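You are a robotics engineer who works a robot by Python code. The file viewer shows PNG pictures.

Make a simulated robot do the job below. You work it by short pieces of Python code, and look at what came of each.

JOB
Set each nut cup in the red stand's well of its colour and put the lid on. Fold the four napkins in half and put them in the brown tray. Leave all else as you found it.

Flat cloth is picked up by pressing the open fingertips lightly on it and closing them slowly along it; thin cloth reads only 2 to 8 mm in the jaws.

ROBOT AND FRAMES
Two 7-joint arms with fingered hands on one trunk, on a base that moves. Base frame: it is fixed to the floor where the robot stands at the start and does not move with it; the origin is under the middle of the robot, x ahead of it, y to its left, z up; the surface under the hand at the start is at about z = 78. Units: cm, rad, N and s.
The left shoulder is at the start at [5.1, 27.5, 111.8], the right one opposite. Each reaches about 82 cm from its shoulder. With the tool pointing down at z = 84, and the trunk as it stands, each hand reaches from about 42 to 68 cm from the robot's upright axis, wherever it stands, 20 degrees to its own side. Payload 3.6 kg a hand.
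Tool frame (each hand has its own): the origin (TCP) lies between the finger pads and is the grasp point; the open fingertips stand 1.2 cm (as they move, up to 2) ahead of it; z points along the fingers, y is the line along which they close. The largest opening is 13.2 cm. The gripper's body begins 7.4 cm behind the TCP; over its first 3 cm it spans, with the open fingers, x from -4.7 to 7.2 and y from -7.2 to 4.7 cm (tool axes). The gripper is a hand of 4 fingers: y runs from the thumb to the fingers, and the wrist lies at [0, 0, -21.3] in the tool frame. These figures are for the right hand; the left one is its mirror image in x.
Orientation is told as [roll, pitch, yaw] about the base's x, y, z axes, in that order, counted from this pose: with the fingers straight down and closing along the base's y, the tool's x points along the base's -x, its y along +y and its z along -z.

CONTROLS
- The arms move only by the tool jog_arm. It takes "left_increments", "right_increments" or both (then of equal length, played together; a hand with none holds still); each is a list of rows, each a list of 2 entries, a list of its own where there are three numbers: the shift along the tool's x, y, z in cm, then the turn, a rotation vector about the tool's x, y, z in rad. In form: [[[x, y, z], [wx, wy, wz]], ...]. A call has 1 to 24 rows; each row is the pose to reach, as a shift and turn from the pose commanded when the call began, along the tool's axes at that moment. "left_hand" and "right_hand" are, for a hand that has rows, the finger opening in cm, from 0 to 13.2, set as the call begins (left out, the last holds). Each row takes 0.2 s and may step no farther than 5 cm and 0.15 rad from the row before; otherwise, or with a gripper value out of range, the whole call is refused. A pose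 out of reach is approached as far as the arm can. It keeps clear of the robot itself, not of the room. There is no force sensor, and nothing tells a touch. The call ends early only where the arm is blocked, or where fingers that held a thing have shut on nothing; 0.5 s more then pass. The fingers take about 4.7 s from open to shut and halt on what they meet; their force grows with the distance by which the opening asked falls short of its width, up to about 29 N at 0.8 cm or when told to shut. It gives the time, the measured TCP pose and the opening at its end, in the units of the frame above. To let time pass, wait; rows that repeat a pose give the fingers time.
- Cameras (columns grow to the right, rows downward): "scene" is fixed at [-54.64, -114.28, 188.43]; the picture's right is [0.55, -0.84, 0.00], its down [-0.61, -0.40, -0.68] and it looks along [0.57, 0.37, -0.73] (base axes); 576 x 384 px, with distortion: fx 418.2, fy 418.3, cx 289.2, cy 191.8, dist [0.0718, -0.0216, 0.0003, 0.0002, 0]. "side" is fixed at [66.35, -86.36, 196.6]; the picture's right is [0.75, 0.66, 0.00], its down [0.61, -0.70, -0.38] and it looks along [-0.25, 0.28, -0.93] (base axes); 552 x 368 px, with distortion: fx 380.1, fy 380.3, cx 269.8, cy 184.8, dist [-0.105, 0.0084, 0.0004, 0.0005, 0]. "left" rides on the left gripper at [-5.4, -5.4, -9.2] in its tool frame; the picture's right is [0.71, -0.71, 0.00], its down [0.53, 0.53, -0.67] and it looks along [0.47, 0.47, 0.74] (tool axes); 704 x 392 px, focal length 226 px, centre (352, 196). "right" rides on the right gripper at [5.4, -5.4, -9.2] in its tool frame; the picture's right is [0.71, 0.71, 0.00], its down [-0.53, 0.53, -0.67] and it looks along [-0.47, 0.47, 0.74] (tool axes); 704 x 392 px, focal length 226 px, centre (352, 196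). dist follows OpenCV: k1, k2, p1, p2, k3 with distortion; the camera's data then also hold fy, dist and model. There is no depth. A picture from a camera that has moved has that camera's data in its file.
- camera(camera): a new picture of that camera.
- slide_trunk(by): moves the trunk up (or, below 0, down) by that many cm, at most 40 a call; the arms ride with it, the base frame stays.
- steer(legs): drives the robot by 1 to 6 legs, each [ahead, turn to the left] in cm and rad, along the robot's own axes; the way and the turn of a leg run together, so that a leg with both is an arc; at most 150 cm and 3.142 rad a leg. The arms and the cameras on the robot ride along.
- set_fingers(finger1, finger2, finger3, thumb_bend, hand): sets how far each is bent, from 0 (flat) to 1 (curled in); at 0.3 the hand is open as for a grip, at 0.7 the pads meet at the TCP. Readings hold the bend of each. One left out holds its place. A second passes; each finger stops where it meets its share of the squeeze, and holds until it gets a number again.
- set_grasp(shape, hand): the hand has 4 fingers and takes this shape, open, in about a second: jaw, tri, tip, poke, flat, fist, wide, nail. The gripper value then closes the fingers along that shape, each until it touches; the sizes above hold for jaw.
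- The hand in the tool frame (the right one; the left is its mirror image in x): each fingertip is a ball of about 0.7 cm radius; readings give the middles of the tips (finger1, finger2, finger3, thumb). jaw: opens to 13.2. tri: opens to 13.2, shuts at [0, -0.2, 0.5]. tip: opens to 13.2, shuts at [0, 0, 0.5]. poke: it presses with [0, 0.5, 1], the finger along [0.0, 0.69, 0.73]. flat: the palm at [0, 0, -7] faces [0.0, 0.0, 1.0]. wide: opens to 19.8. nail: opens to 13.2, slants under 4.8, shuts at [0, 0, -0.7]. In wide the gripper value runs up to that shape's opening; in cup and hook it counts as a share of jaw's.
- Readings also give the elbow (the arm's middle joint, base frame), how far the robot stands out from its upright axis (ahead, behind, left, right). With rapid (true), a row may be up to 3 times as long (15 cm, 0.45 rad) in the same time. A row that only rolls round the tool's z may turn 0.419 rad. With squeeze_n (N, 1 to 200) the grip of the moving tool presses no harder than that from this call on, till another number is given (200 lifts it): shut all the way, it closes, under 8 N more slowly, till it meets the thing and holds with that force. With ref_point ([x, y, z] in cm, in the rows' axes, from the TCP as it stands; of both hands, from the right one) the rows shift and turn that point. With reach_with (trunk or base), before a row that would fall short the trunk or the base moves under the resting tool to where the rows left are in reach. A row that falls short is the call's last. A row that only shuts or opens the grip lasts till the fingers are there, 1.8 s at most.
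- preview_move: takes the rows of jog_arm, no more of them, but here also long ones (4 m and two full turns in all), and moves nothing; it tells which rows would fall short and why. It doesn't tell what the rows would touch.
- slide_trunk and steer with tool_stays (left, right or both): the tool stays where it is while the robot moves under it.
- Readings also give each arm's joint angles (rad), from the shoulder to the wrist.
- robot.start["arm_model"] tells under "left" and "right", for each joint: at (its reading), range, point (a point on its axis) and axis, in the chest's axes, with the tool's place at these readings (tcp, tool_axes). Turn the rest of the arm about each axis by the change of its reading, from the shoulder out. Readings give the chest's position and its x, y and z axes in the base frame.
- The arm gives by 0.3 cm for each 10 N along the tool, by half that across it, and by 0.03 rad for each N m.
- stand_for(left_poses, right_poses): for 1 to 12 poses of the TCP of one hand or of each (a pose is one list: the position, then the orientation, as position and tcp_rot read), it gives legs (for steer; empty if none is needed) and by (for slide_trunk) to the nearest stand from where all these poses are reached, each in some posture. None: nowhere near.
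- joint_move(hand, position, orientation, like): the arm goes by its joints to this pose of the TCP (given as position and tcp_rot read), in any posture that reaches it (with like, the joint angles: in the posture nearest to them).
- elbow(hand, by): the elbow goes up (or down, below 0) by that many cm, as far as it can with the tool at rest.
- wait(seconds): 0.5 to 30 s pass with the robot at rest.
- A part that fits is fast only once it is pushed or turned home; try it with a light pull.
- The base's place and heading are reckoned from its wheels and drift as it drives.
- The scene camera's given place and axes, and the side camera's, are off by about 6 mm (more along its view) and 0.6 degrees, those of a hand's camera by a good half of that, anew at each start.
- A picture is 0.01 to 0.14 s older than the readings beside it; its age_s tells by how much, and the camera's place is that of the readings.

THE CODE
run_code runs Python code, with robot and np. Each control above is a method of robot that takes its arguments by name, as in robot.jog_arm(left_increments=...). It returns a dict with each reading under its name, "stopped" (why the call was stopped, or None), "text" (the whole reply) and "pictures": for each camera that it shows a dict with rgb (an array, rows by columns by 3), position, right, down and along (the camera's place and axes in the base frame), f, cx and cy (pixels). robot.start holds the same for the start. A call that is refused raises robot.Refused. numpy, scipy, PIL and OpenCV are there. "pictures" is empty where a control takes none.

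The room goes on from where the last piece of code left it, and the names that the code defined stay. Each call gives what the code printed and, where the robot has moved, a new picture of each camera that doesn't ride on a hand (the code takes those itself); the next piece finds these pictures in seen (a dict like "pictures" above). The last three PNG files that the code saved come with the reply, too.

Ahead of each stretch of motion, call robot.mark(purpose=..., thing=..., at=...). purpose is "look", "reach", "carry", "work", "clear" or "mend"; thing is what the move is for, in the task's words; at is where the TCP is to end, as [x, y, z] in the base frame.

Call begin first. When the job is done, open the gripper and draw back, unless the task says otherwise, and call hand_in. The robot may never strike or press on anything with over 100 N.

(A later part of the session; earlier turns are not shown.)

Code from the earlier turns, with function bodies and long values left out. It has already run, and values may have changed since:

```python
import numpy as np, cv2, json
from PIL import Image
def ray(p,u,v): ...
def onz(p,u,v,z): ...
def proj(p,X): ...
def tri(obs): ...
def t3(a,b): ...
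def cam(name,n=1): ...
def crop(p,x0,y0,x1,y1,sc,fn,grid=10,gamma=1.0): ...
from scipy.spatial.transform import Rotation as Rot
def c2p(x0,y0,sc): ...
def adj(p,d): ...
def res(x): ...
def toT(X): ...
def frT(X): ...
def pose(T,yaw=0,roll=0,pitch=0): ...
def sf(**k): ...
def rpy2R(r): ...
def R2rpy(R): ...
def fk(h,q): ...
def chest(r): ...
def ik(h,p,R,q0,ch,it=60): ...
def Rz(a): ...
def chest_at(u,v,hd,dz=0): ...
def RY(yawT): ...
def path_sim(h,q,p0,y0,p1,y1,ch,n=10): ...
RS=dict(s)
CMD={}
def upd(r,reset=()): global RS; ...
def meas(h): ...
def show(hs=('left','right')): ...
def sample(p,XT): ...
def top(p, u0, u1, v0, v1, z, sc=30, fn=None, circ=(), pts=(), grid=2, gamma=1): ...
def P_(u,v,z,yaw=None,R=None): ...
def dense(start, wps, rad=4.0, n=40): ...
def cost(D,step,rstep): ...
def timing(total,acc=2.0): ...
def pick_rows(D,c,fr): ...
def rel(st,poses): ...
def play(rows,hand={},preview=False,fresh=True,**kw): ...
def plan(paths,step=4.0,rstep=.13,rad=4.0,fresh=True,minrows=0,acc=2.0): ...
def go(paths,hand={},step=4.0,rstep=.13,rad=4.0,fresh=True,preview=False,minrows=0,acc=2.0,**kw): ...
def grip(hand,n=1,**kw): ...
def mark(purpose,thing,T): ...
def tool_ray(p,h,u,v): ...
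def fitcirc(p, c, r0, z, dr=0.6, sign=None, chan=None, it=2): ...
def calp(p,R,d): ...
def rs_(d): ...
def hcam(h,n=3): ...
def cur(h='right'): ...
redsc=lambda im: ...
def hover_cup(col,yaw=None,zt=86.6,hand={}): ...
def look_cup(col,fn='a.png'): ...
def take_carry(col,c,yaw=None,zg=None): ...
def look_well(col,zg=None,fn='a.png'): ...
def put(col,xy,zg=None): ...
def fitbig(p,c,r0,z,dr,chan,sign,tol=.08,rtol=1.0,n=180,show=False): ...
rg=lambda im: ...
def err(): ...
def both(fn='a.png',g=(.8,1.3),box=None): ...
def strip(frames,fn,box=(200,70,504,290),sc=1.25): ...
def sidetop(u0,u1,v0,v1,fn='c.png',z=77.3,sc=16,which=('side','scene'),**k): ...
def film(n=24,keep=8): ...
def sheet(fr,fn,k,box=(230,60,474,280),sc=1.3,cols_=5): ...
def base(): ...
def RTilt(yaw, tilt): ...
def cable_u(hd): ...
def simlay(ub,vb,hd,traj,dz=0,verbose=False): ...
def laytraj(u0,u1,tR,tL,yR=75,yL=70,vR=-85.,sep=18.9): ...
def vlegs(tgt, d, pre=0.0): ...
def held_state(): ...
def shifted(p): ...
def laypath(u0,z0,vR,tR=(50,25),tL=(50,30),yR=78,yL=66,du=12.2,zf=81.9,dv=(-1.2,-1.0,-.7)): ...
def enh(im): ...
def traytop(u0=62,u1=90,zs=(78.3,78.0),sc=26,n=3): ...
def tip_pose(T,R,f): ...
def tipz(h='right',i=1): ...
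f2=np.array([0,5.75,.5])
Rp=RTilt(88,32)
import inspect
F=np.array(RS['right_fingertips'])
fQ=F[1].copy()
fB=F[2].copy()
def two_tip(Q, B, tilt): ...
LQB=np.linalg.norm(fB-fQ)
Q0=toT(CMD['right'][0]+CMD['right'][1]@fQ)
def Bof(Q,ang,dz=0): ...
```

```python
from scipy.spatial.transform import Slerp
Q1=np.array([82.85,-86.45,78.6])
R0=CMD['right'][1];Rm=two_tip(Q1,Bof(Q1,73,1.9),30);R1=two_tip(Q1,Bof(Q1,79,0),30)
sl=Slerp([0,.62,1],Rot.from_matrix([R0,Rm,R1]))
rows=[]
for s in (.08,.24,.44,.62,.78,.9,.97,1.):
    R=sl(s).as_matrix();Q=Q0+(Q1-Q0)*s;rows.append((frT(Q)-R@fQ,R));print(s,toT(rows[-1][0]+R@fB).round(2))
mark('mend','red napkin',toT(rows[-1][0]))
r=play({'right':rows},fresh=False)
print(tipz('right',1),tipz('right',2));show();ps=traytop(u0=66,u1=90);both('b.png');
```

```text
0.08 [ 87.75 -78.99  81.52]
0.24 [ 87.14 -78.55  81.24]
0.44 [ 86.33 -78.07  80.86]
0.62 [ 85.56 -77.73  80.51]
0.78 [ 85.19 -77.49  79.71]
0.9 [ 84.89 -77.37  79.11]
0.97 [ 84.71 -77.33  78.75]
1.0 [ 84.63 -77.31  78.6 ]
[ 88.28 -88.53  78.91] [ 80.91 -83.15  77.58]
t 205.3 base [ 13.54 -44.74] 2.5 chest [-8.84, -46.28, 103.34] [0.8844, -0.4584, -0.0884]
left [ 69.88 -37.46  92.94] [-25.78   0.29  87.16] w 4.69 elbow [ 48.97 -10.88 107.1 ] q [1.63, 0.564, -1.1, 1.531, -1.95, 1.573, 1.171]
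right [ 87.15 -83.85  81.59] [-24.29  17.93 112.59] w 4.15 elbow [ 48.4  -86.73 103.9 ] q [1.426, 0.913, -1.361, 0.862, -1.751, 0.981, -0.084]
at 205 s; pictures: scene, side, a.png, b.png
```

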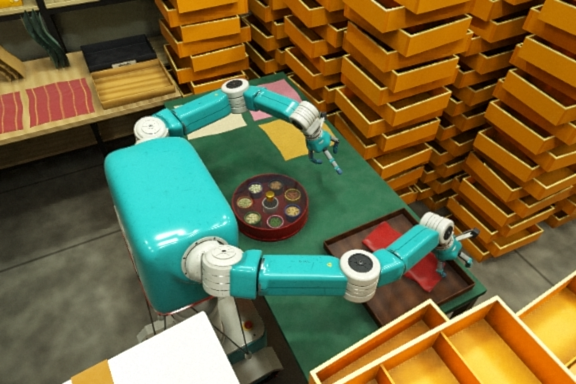

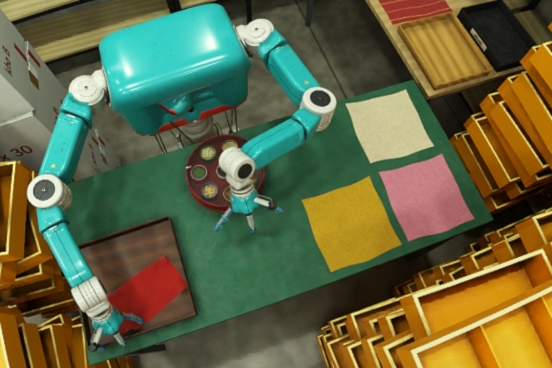

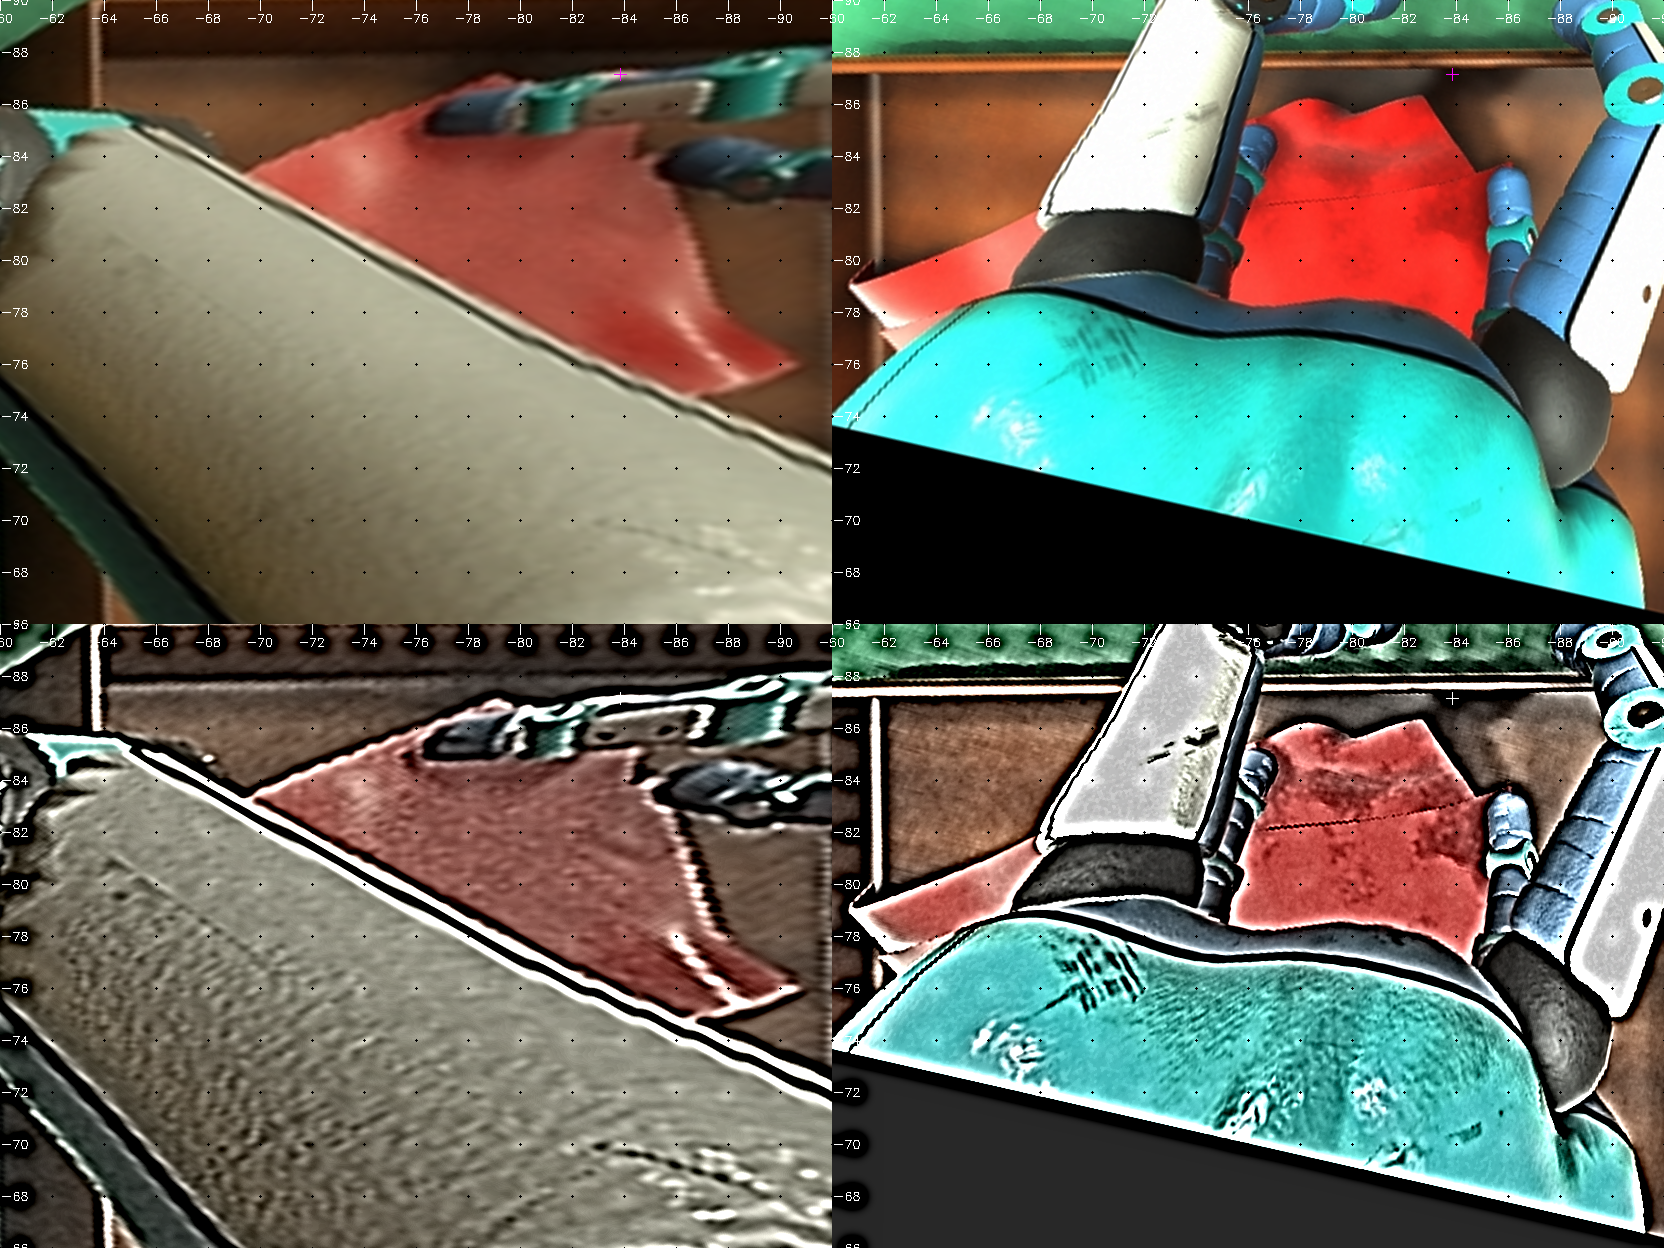

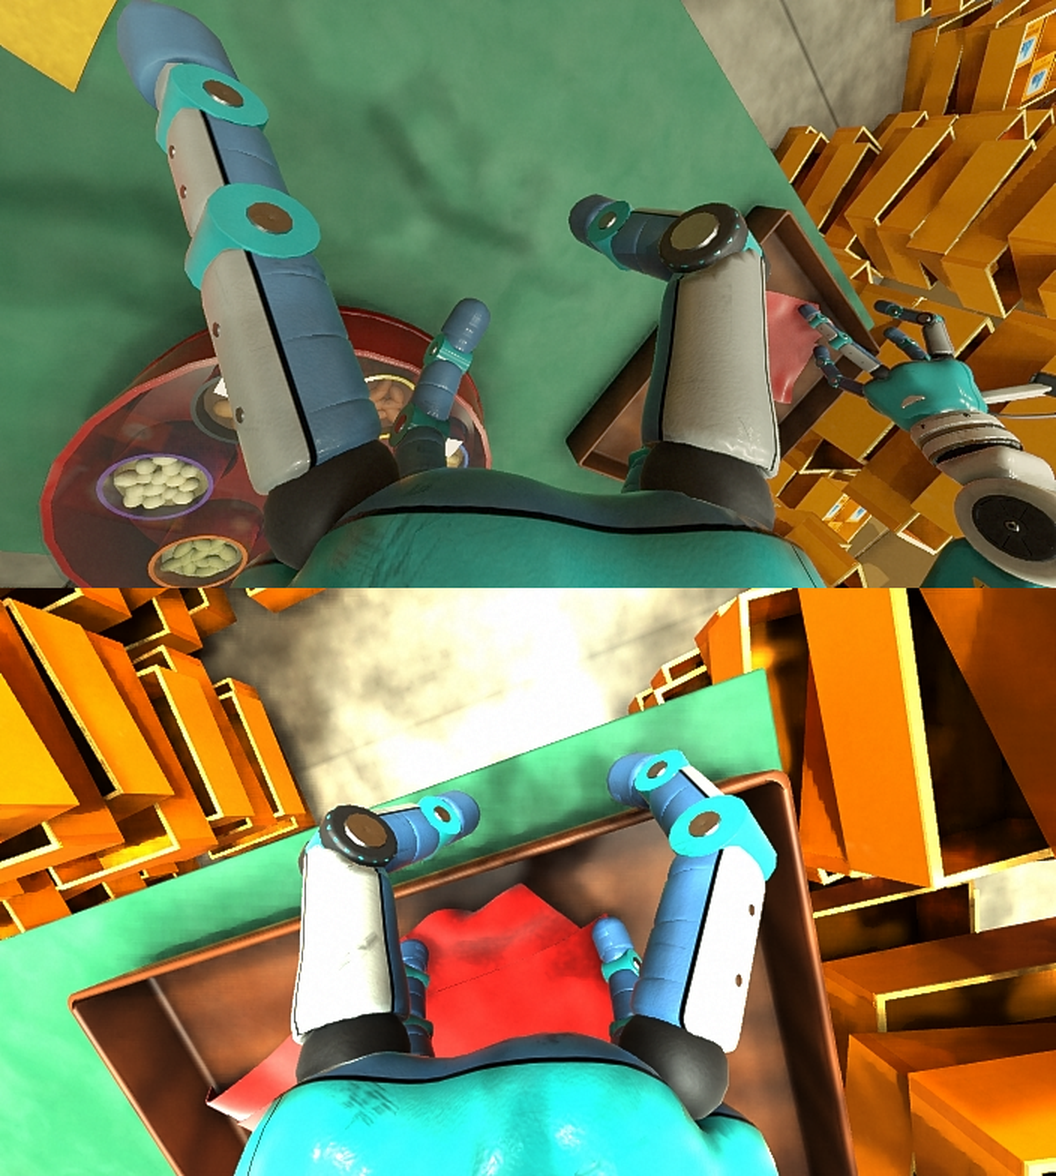

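```python
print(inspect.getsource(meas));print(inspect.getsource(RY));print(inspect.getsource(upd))
import types
names={'R0','F','Q0','Q1','R1','Rm','sl','Q','R','rows','p','r','fQ','fB','ang','s','i','f'}
for k,v in list(globals().items()):
    if isinstance(v,types.FunctionType):
        def allnames(c):
            s=set(c.co_names)
            for x in c.co_consts:
                if isinstance(x,types.CodeType): s|=allnames(x)
            return s
        u=allnames(v.__code__)&names
        if u: print(k,u)
```

```text
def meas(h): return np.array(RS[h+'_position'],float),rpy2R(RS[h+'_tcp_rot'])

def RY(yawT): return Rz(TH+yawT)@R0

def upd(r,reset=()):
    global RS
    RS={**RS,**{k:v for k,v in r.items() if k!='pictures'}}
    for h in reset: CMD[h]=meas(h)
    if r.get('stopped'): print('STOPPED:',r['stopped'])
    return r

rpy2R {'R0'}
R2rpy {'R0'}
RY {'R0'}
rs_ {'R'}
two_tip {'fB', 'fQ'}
at 205 s; pictures: none, as the robot has not moved
```

```python
R0=np.diag([-1.,1,-1])
print(tipz('right',1),tipz('right',2),toT(CMD['right'][0]),toT(meas('right')[0]),np.degrees(Rot.from_matrix(CMD['right'][1].T@meas('right')[1]).as_rotvec()))
p_=hcam('right',4);im=top(p_,74,90,-92,-58,78.1,40,None,grid=2,gamma=1.6);Image.fromarray(np.vstack([im,enh(im)])).save('a.png')
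```

```text
[ 83.05 -86.44  78.98] [ 84.64 -77.36  78.93] [ 87.15 -83.8   81.26] [ 87.15 -83.85  81.59] [-0.24  0.1   0.09]
at 205 s; pictures: a.png
```

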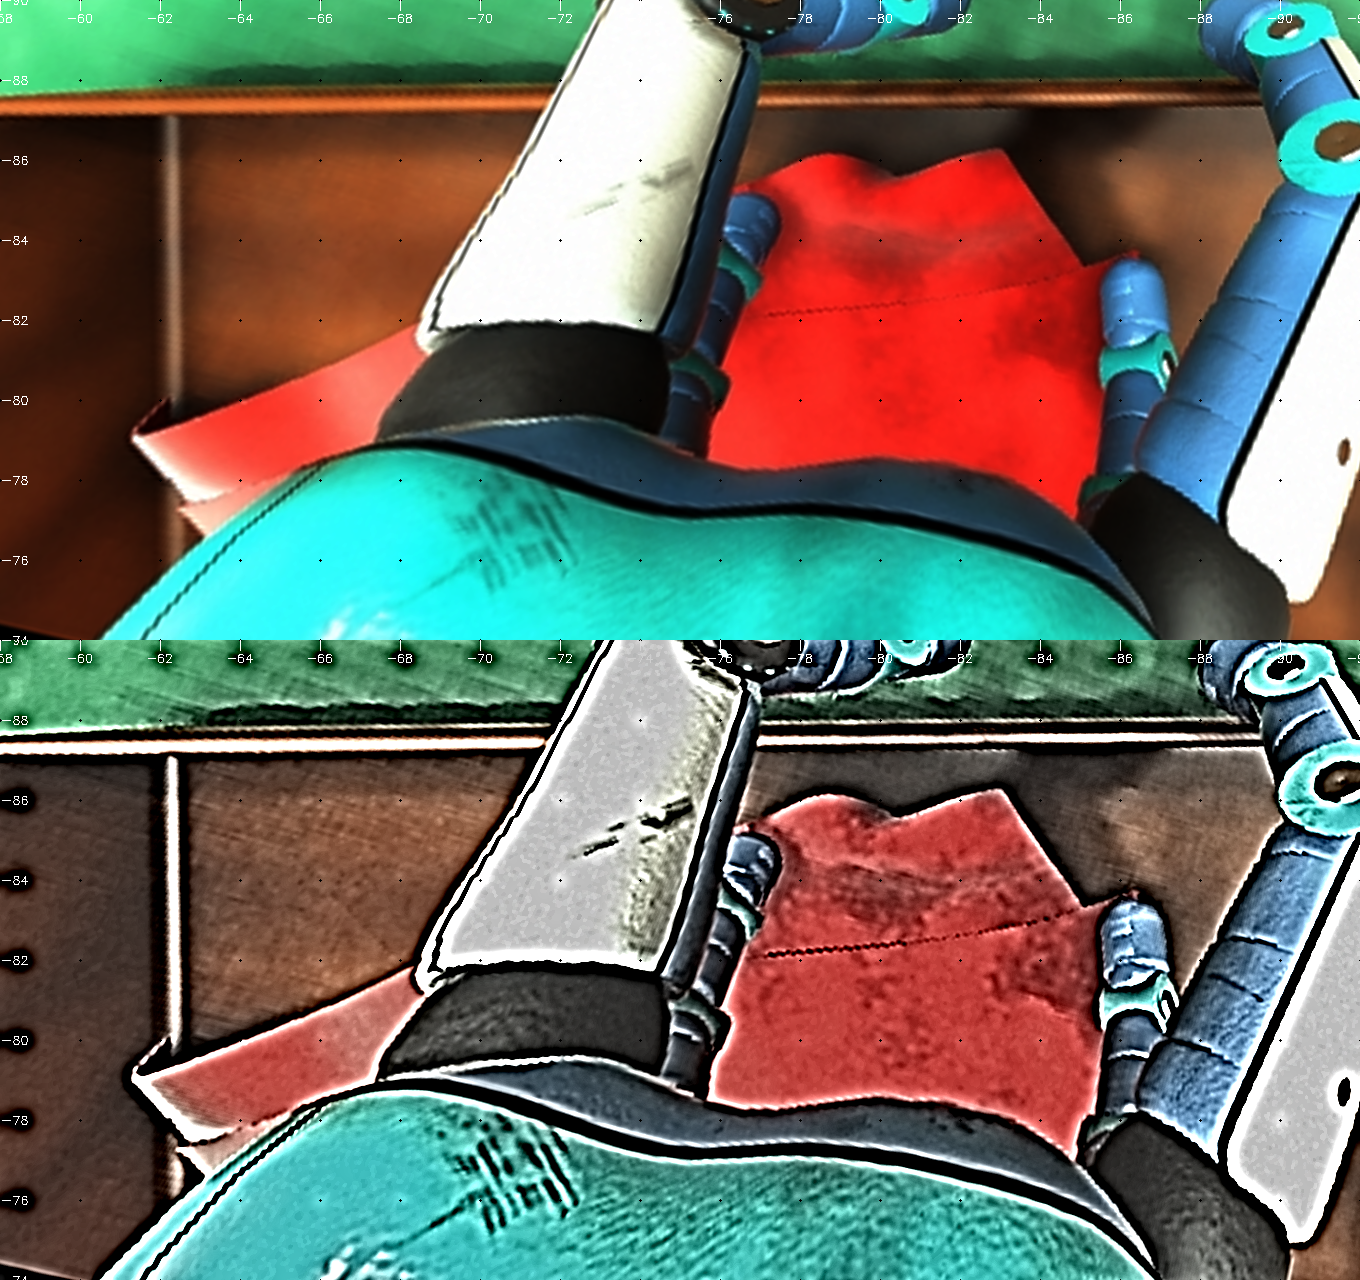

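```python
B1=toT(CMD['right'][0]+CMD['right'][1]@fB);print(B1)
def about_B(B,ang,dz=0,tilt=30):
    Qx=2*np.array(B)-Bof(B,ang,-dz);Rx=two_tip(Qx,B,tilt);return (frT(B)-Rx@fB,Rx)
rws=[about_B(B1+[0,0,-.03*min(1,k/2)],79+a,.1*min(1,k/2)) for k,a in enumerate((0.5,2,4.5,7.5,10.5,13,14.5,15),1)]
print([toT(x[0]+x[1]@fQ).round(2) for x in rws][-1])
mark('mend','red napkin',toT(rws[-1][0]))
r=play({'right':rws},fresh=False)
print(tipz('right',1),tipz('right',2))
p_=hcam('right',4);im=top(p_,74,90,-92,-58,78.1,40,None,grid=2,gamma=1.6);Image.fromarray(np.vstack([im,enh(im)])).save('a.png')
```

```text
[ 84.63 -77.31  78.6 ]
[ 85.28 -86.6   78.67]
[ 85.53 -86.51  79.  ] [ 84.61 -77.37  78.84]
at 207 s; pictures: scene, side, a.png
```

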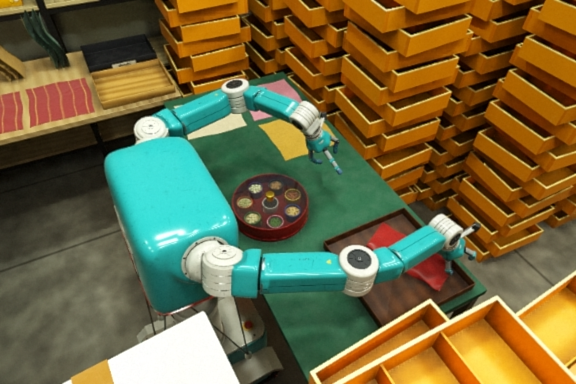

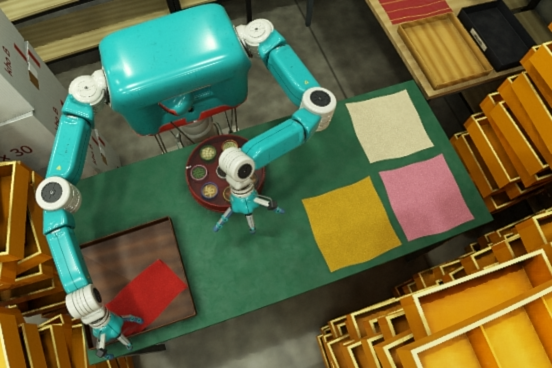

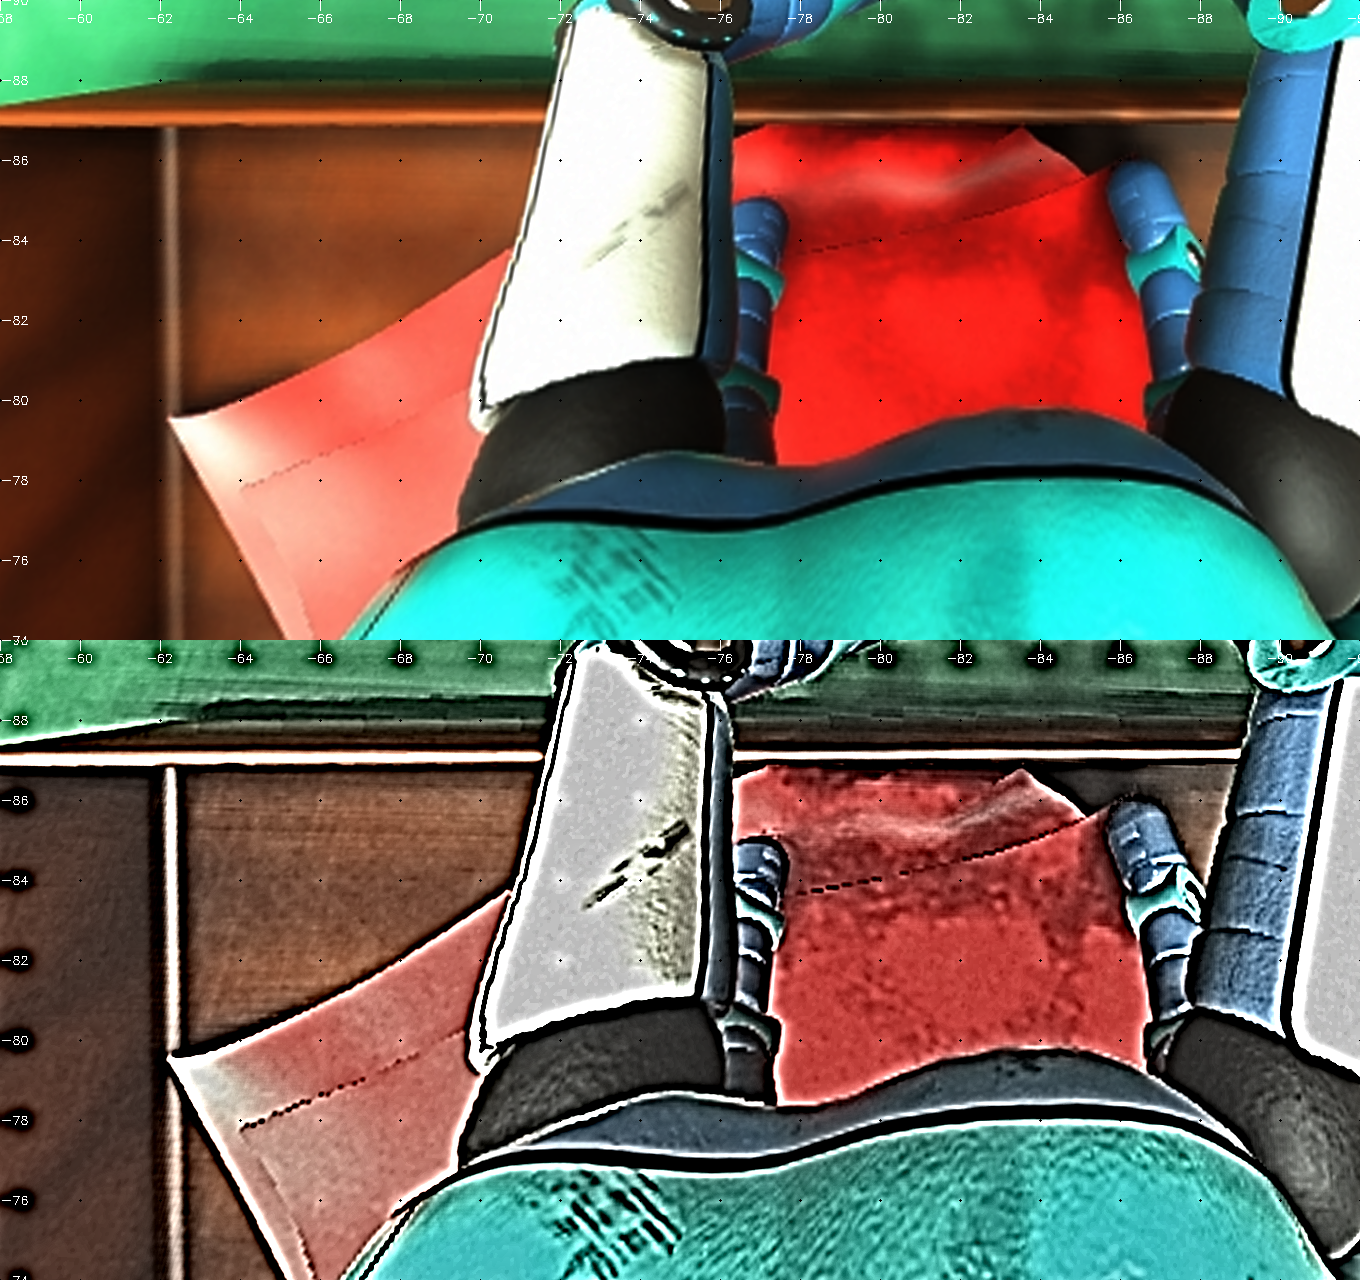

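```python
print(toT(meas('right')[0])-toT(CMD['right'][0]),np.degrees(Rot.from_matrix(CMD['right'][1].T@meas('right')[1]).as_rotvec()))
im0=im;pl0=hcam('left',3)
r=upd(robot.wait(seconds=3))
p_=hcam('right',4);im=top(p_,74,90,-92,-58,78.1,40,None,grid=2,gamma=1.6);Image.fromarray(np.vstack([enh(im0),enh(im)])).save('a.png')
pl=hcam('left',3)
ims=[top(x,66,90,-92,-66,78.2,30,None,grid=2) for x in(pl0,pl)];Image.fromarray(np.hstack(ims)).save('b.png')
sidetop(54,92,-96,-58,z=78.2,sc=22)
```

```text
[-0.02 -0.06  0.27] [-0.26  0.02  0.05]
at 210 s; pictures: scene, side, a.png, b.png, c.png
```

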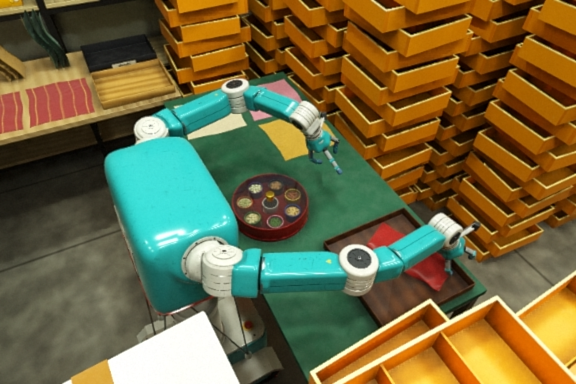

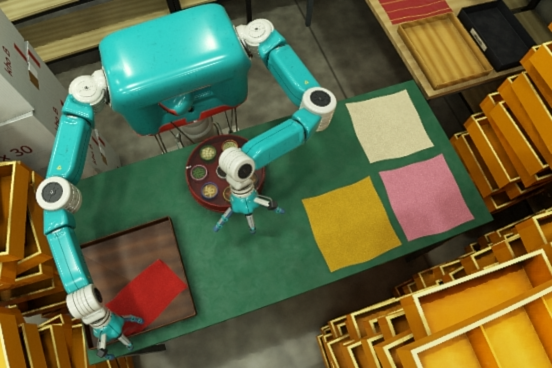

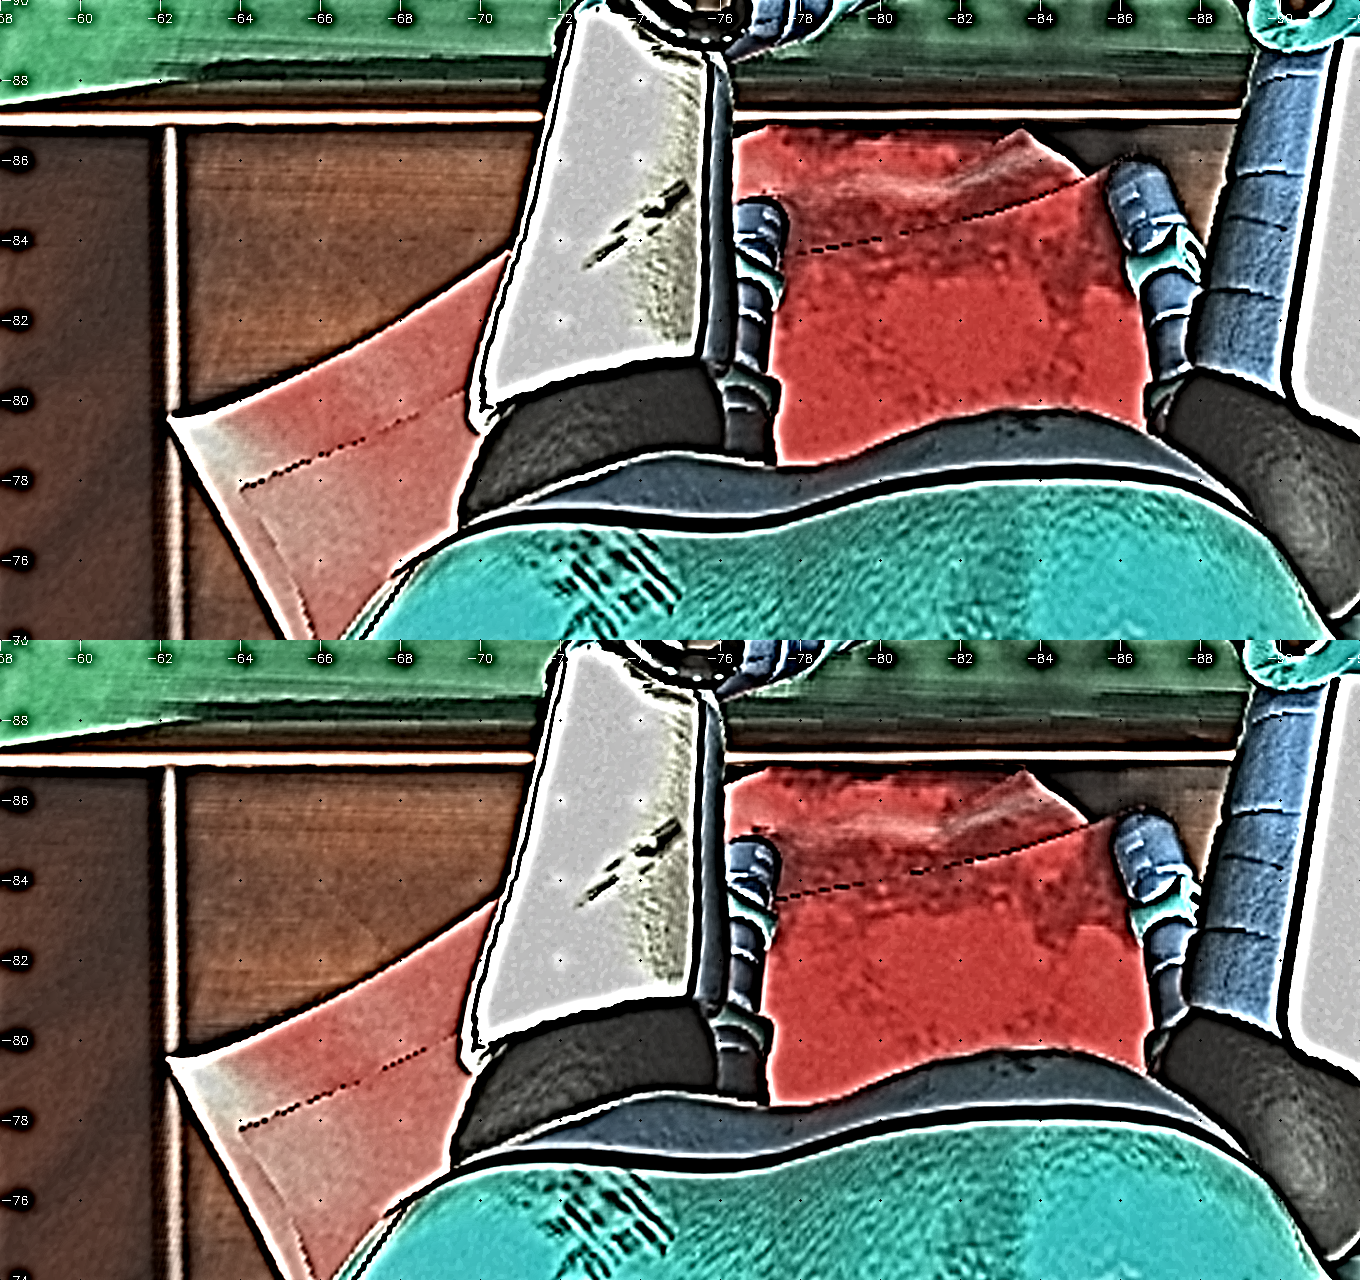

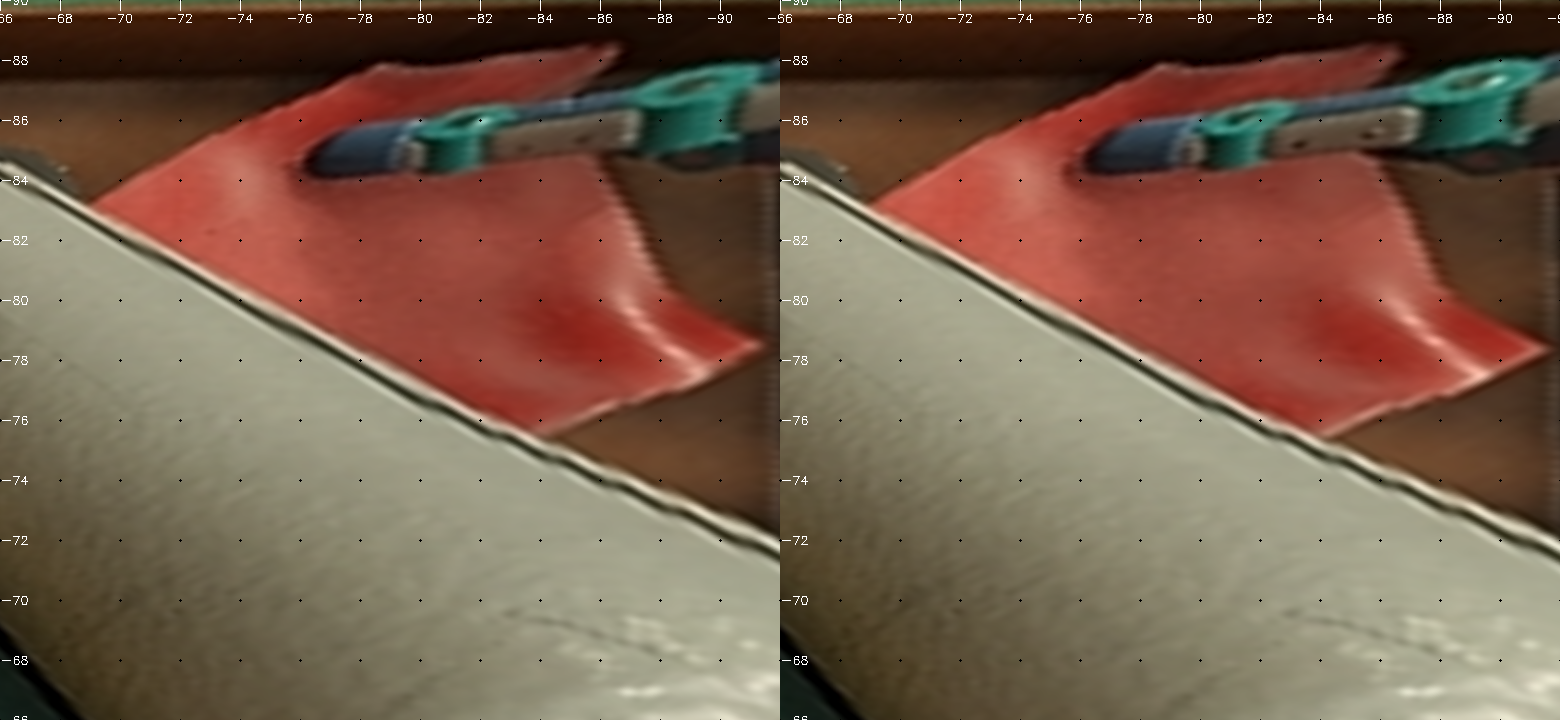

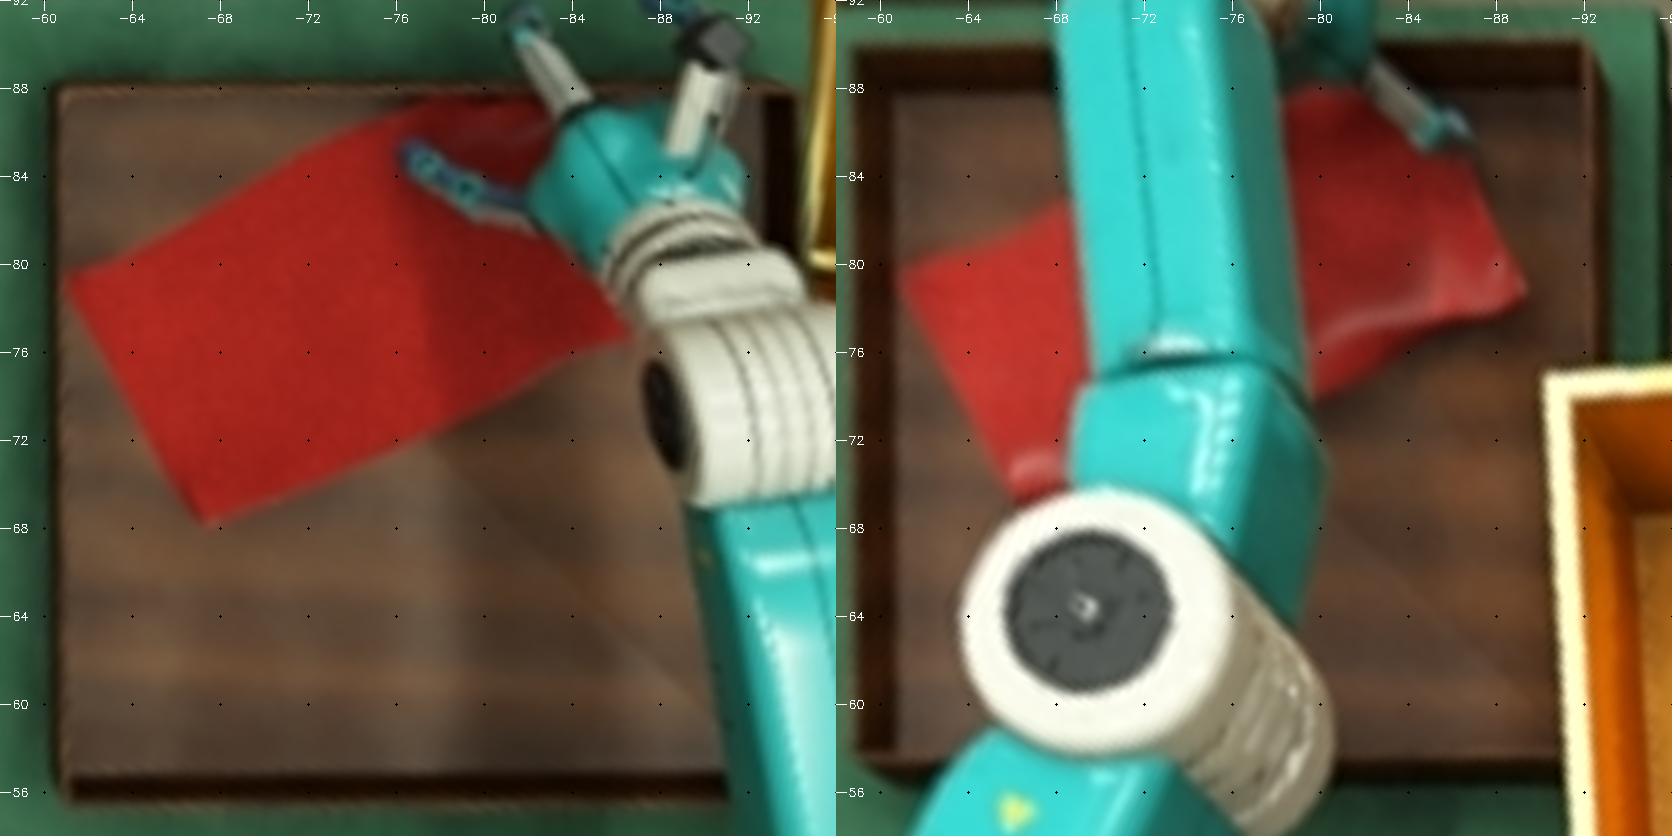

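```python
Bc=toT(CMD['right'][0]+CMD['right'][1]@fB);print(Bc)
r=play({'right':[about_B(Bc+[0,0,-.12],94,.22),about_B(Bc+[0,0,-.25],94,.35)]},fresh=False)
print(tipz('right',1),tipz('right',2),toT(meas('right')[0])-toT(CMD['right'][0]),np.degrees(Rot.from_matrix(CMD['right'][1].T@meas('right')[1]).as_rotvec()))
pl=hcam('left',3);ims=[top(x,78,90,-88,-72,78.2,50,None,grid=2) for x in(pl0,pl)];Image.fromarray(np.hstack(ims)).save('b.png')
```

```text
[ 84.63 -77.31  78.57]
[ 85.33 -86.75  79.  ] [ 84.56 -77.29  78.68] [-0.06  0.03  0.37] [-0.37  0.03 -0.18]
at 211 s; pictures: scene, side, b.png
```

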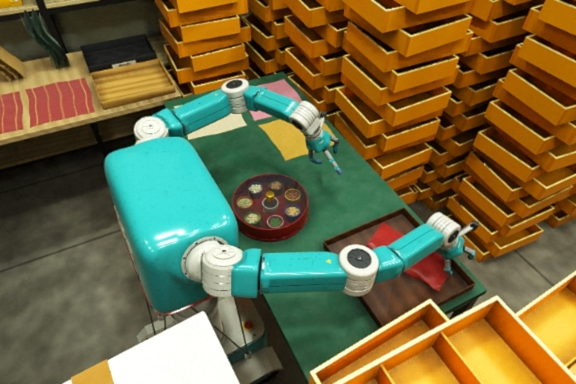

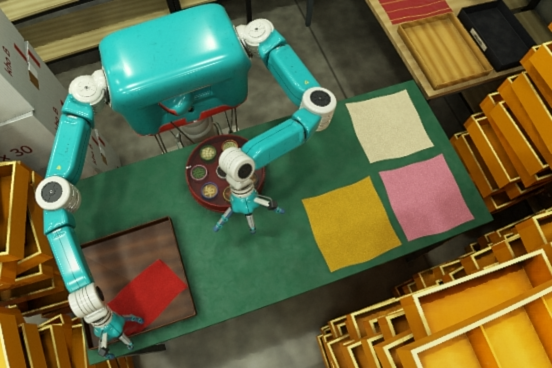

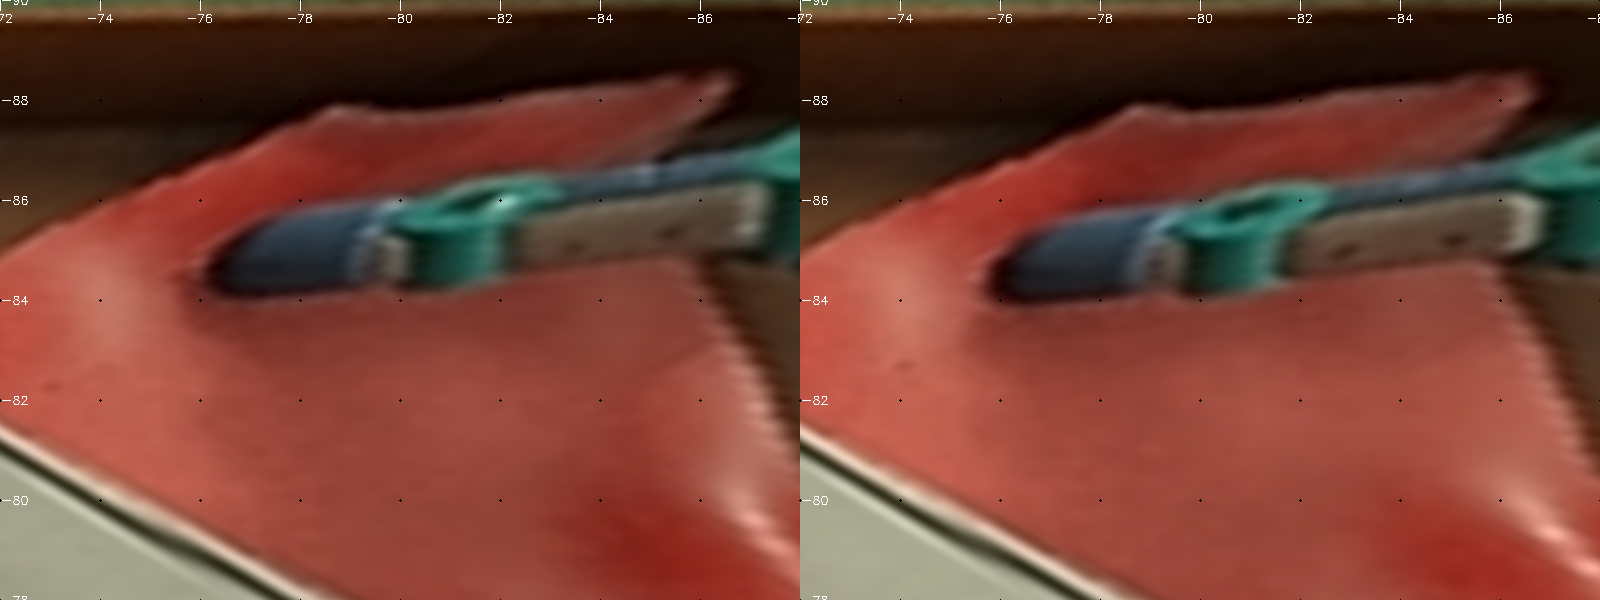

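```python
Cn=np.array([73.5,-63.5,0]);Bd=Bc+[0,0,-.38]
def dragpose(s):
    a=np.radians(-18*s);M=np.array([[np.cos(a),-np.sin(a),0],[np.sin(a),np.cos(a),0],[0,0,1]])
    return about_B(Cn+M@(Bd-Cn)+[0,1.2*s,0],94-18*s,.5)
e_=dragpose(1);print(toT(e_[0]+e_[1]@fQ),toT(e_[0]+e_[1]@fB))
mark('mend','red napkin',toT(e_[0]))
r=play({'right':[dragpose(s) for s in (0,.03,.1,.19,.28,.34,.36)]},fresh=False)
def redview(fn='a.png',u0=68,u1=90):
    p_=hcam('right',4);im=top(p_,u0,u1,-93,-59,78.1,32,None,grid=2,gamma=1.6);Image.fromarray(np.vstack([im,enh(im)])).save(fn)
    top(hcam('left',3),u0-4,u1,-93,-62,78.2,30,'b.png',grid=2)
print(tipz('right',1),tipz('right',2),toT(meas('right')[0])-toT(CMD['right'][0]),np.degrees(Rot.from_matrix(CMD['right'][1].T@meas('right')[1]).as_rotvec()))
redview()
```

```text
[ 77.57 -87.89  78.69] [ 79.81 -78.87  78.19]
[ 82.7  -87.18  78.88] [ 83.03 -77.87  78.62] [0.02 0.12 0.35] [ 0.42 -0.45  0.51]
at 213 s; pictures: scene, side, a.png, b.png
```

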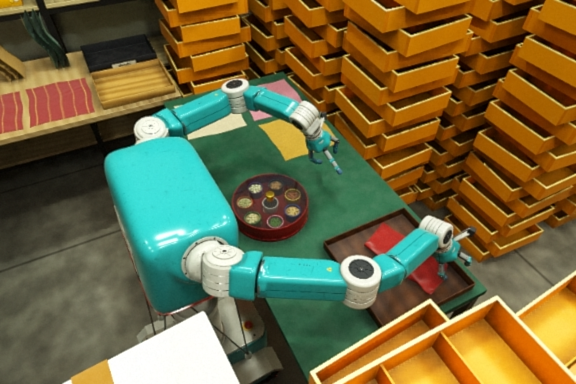

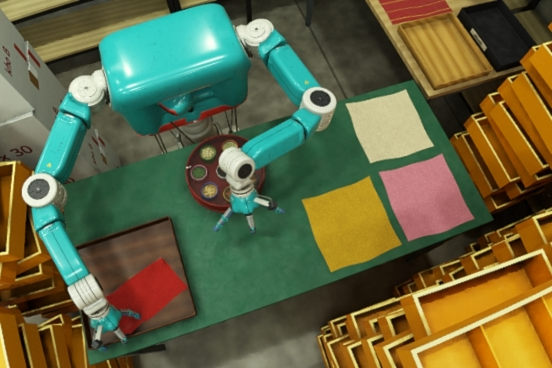

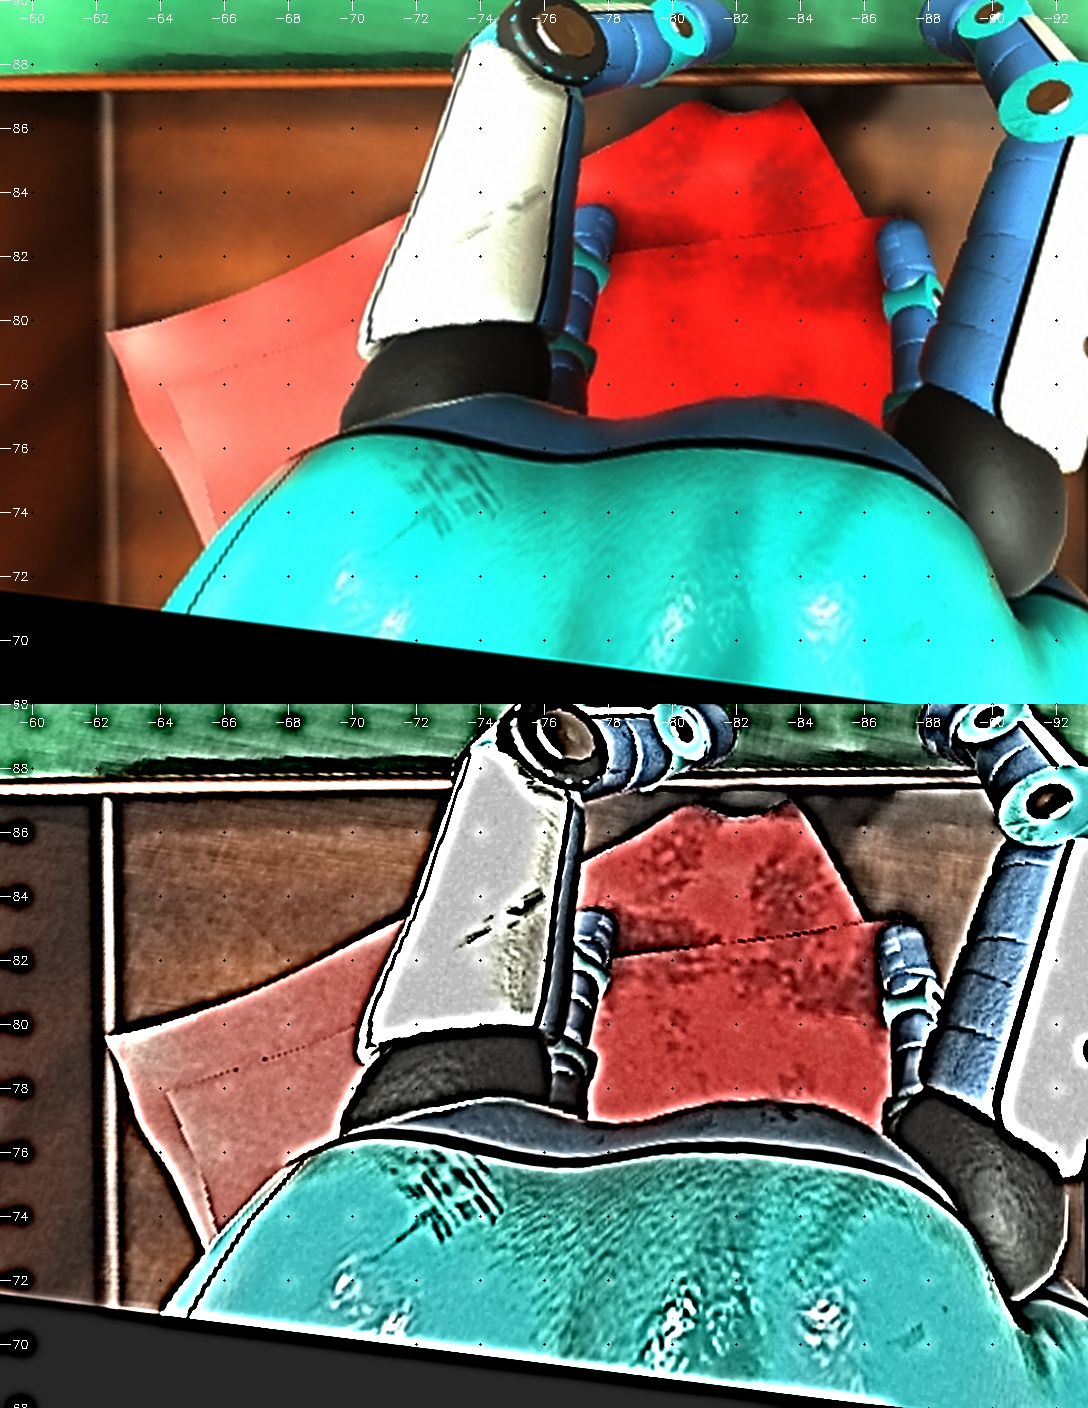

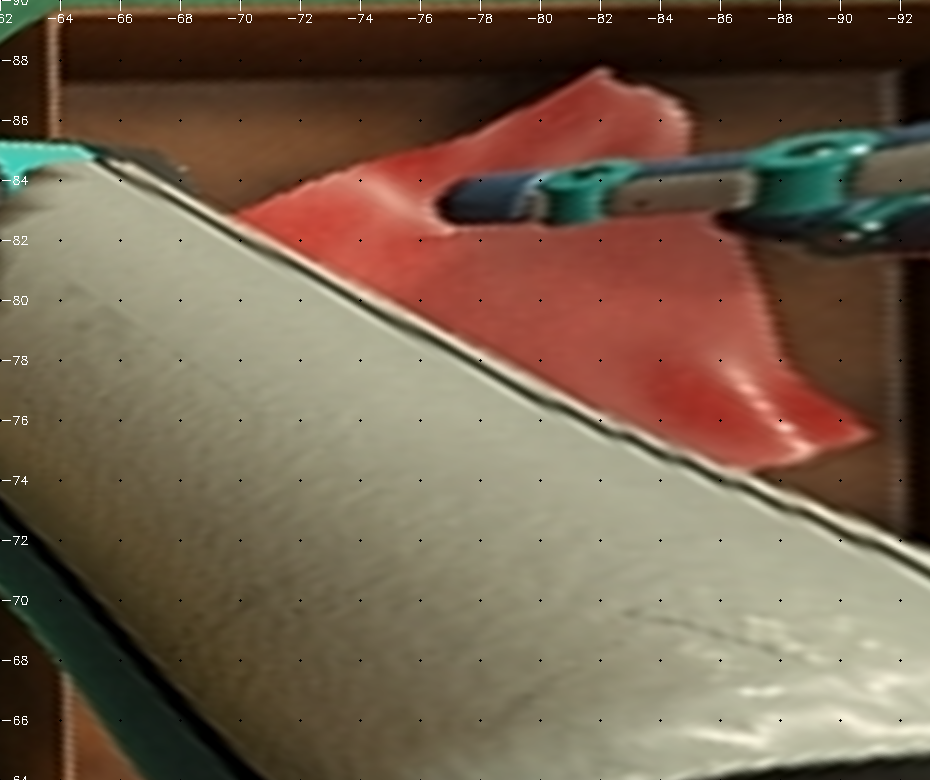

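```python
pr=hcam('right',5);pl=hcam('left',5)
def zoom(p,T,half,sc,g=1.):
    x,y=np.array(proj(p,frT(T))).ravel()[:2];x,y=int(x),int(y);im=p['rgb'][max(0,y-half):y+half,max(0,x-half):x+half]
    im=(255*(im/255.)**g).astype(np.uint8);return cv2.resize(im,(2*half*sc,2*half*sc),interpolation=cv2.INTER_CUBIC)
a=zoom(pr,[83,-82,78.2],100,4,1.6);b=zoom(pl,[81,-80,78.2],40,10,.9)
Image.fromarray(np.vstack([np.hstack([a,b]),np.hstack([enh(a),enh(b)])])).save('a.png')
sidetop(64,92,-96,-58,z=78.2,sc=22)
```

```text
at 213 s; pictures: a.png, c.png
```

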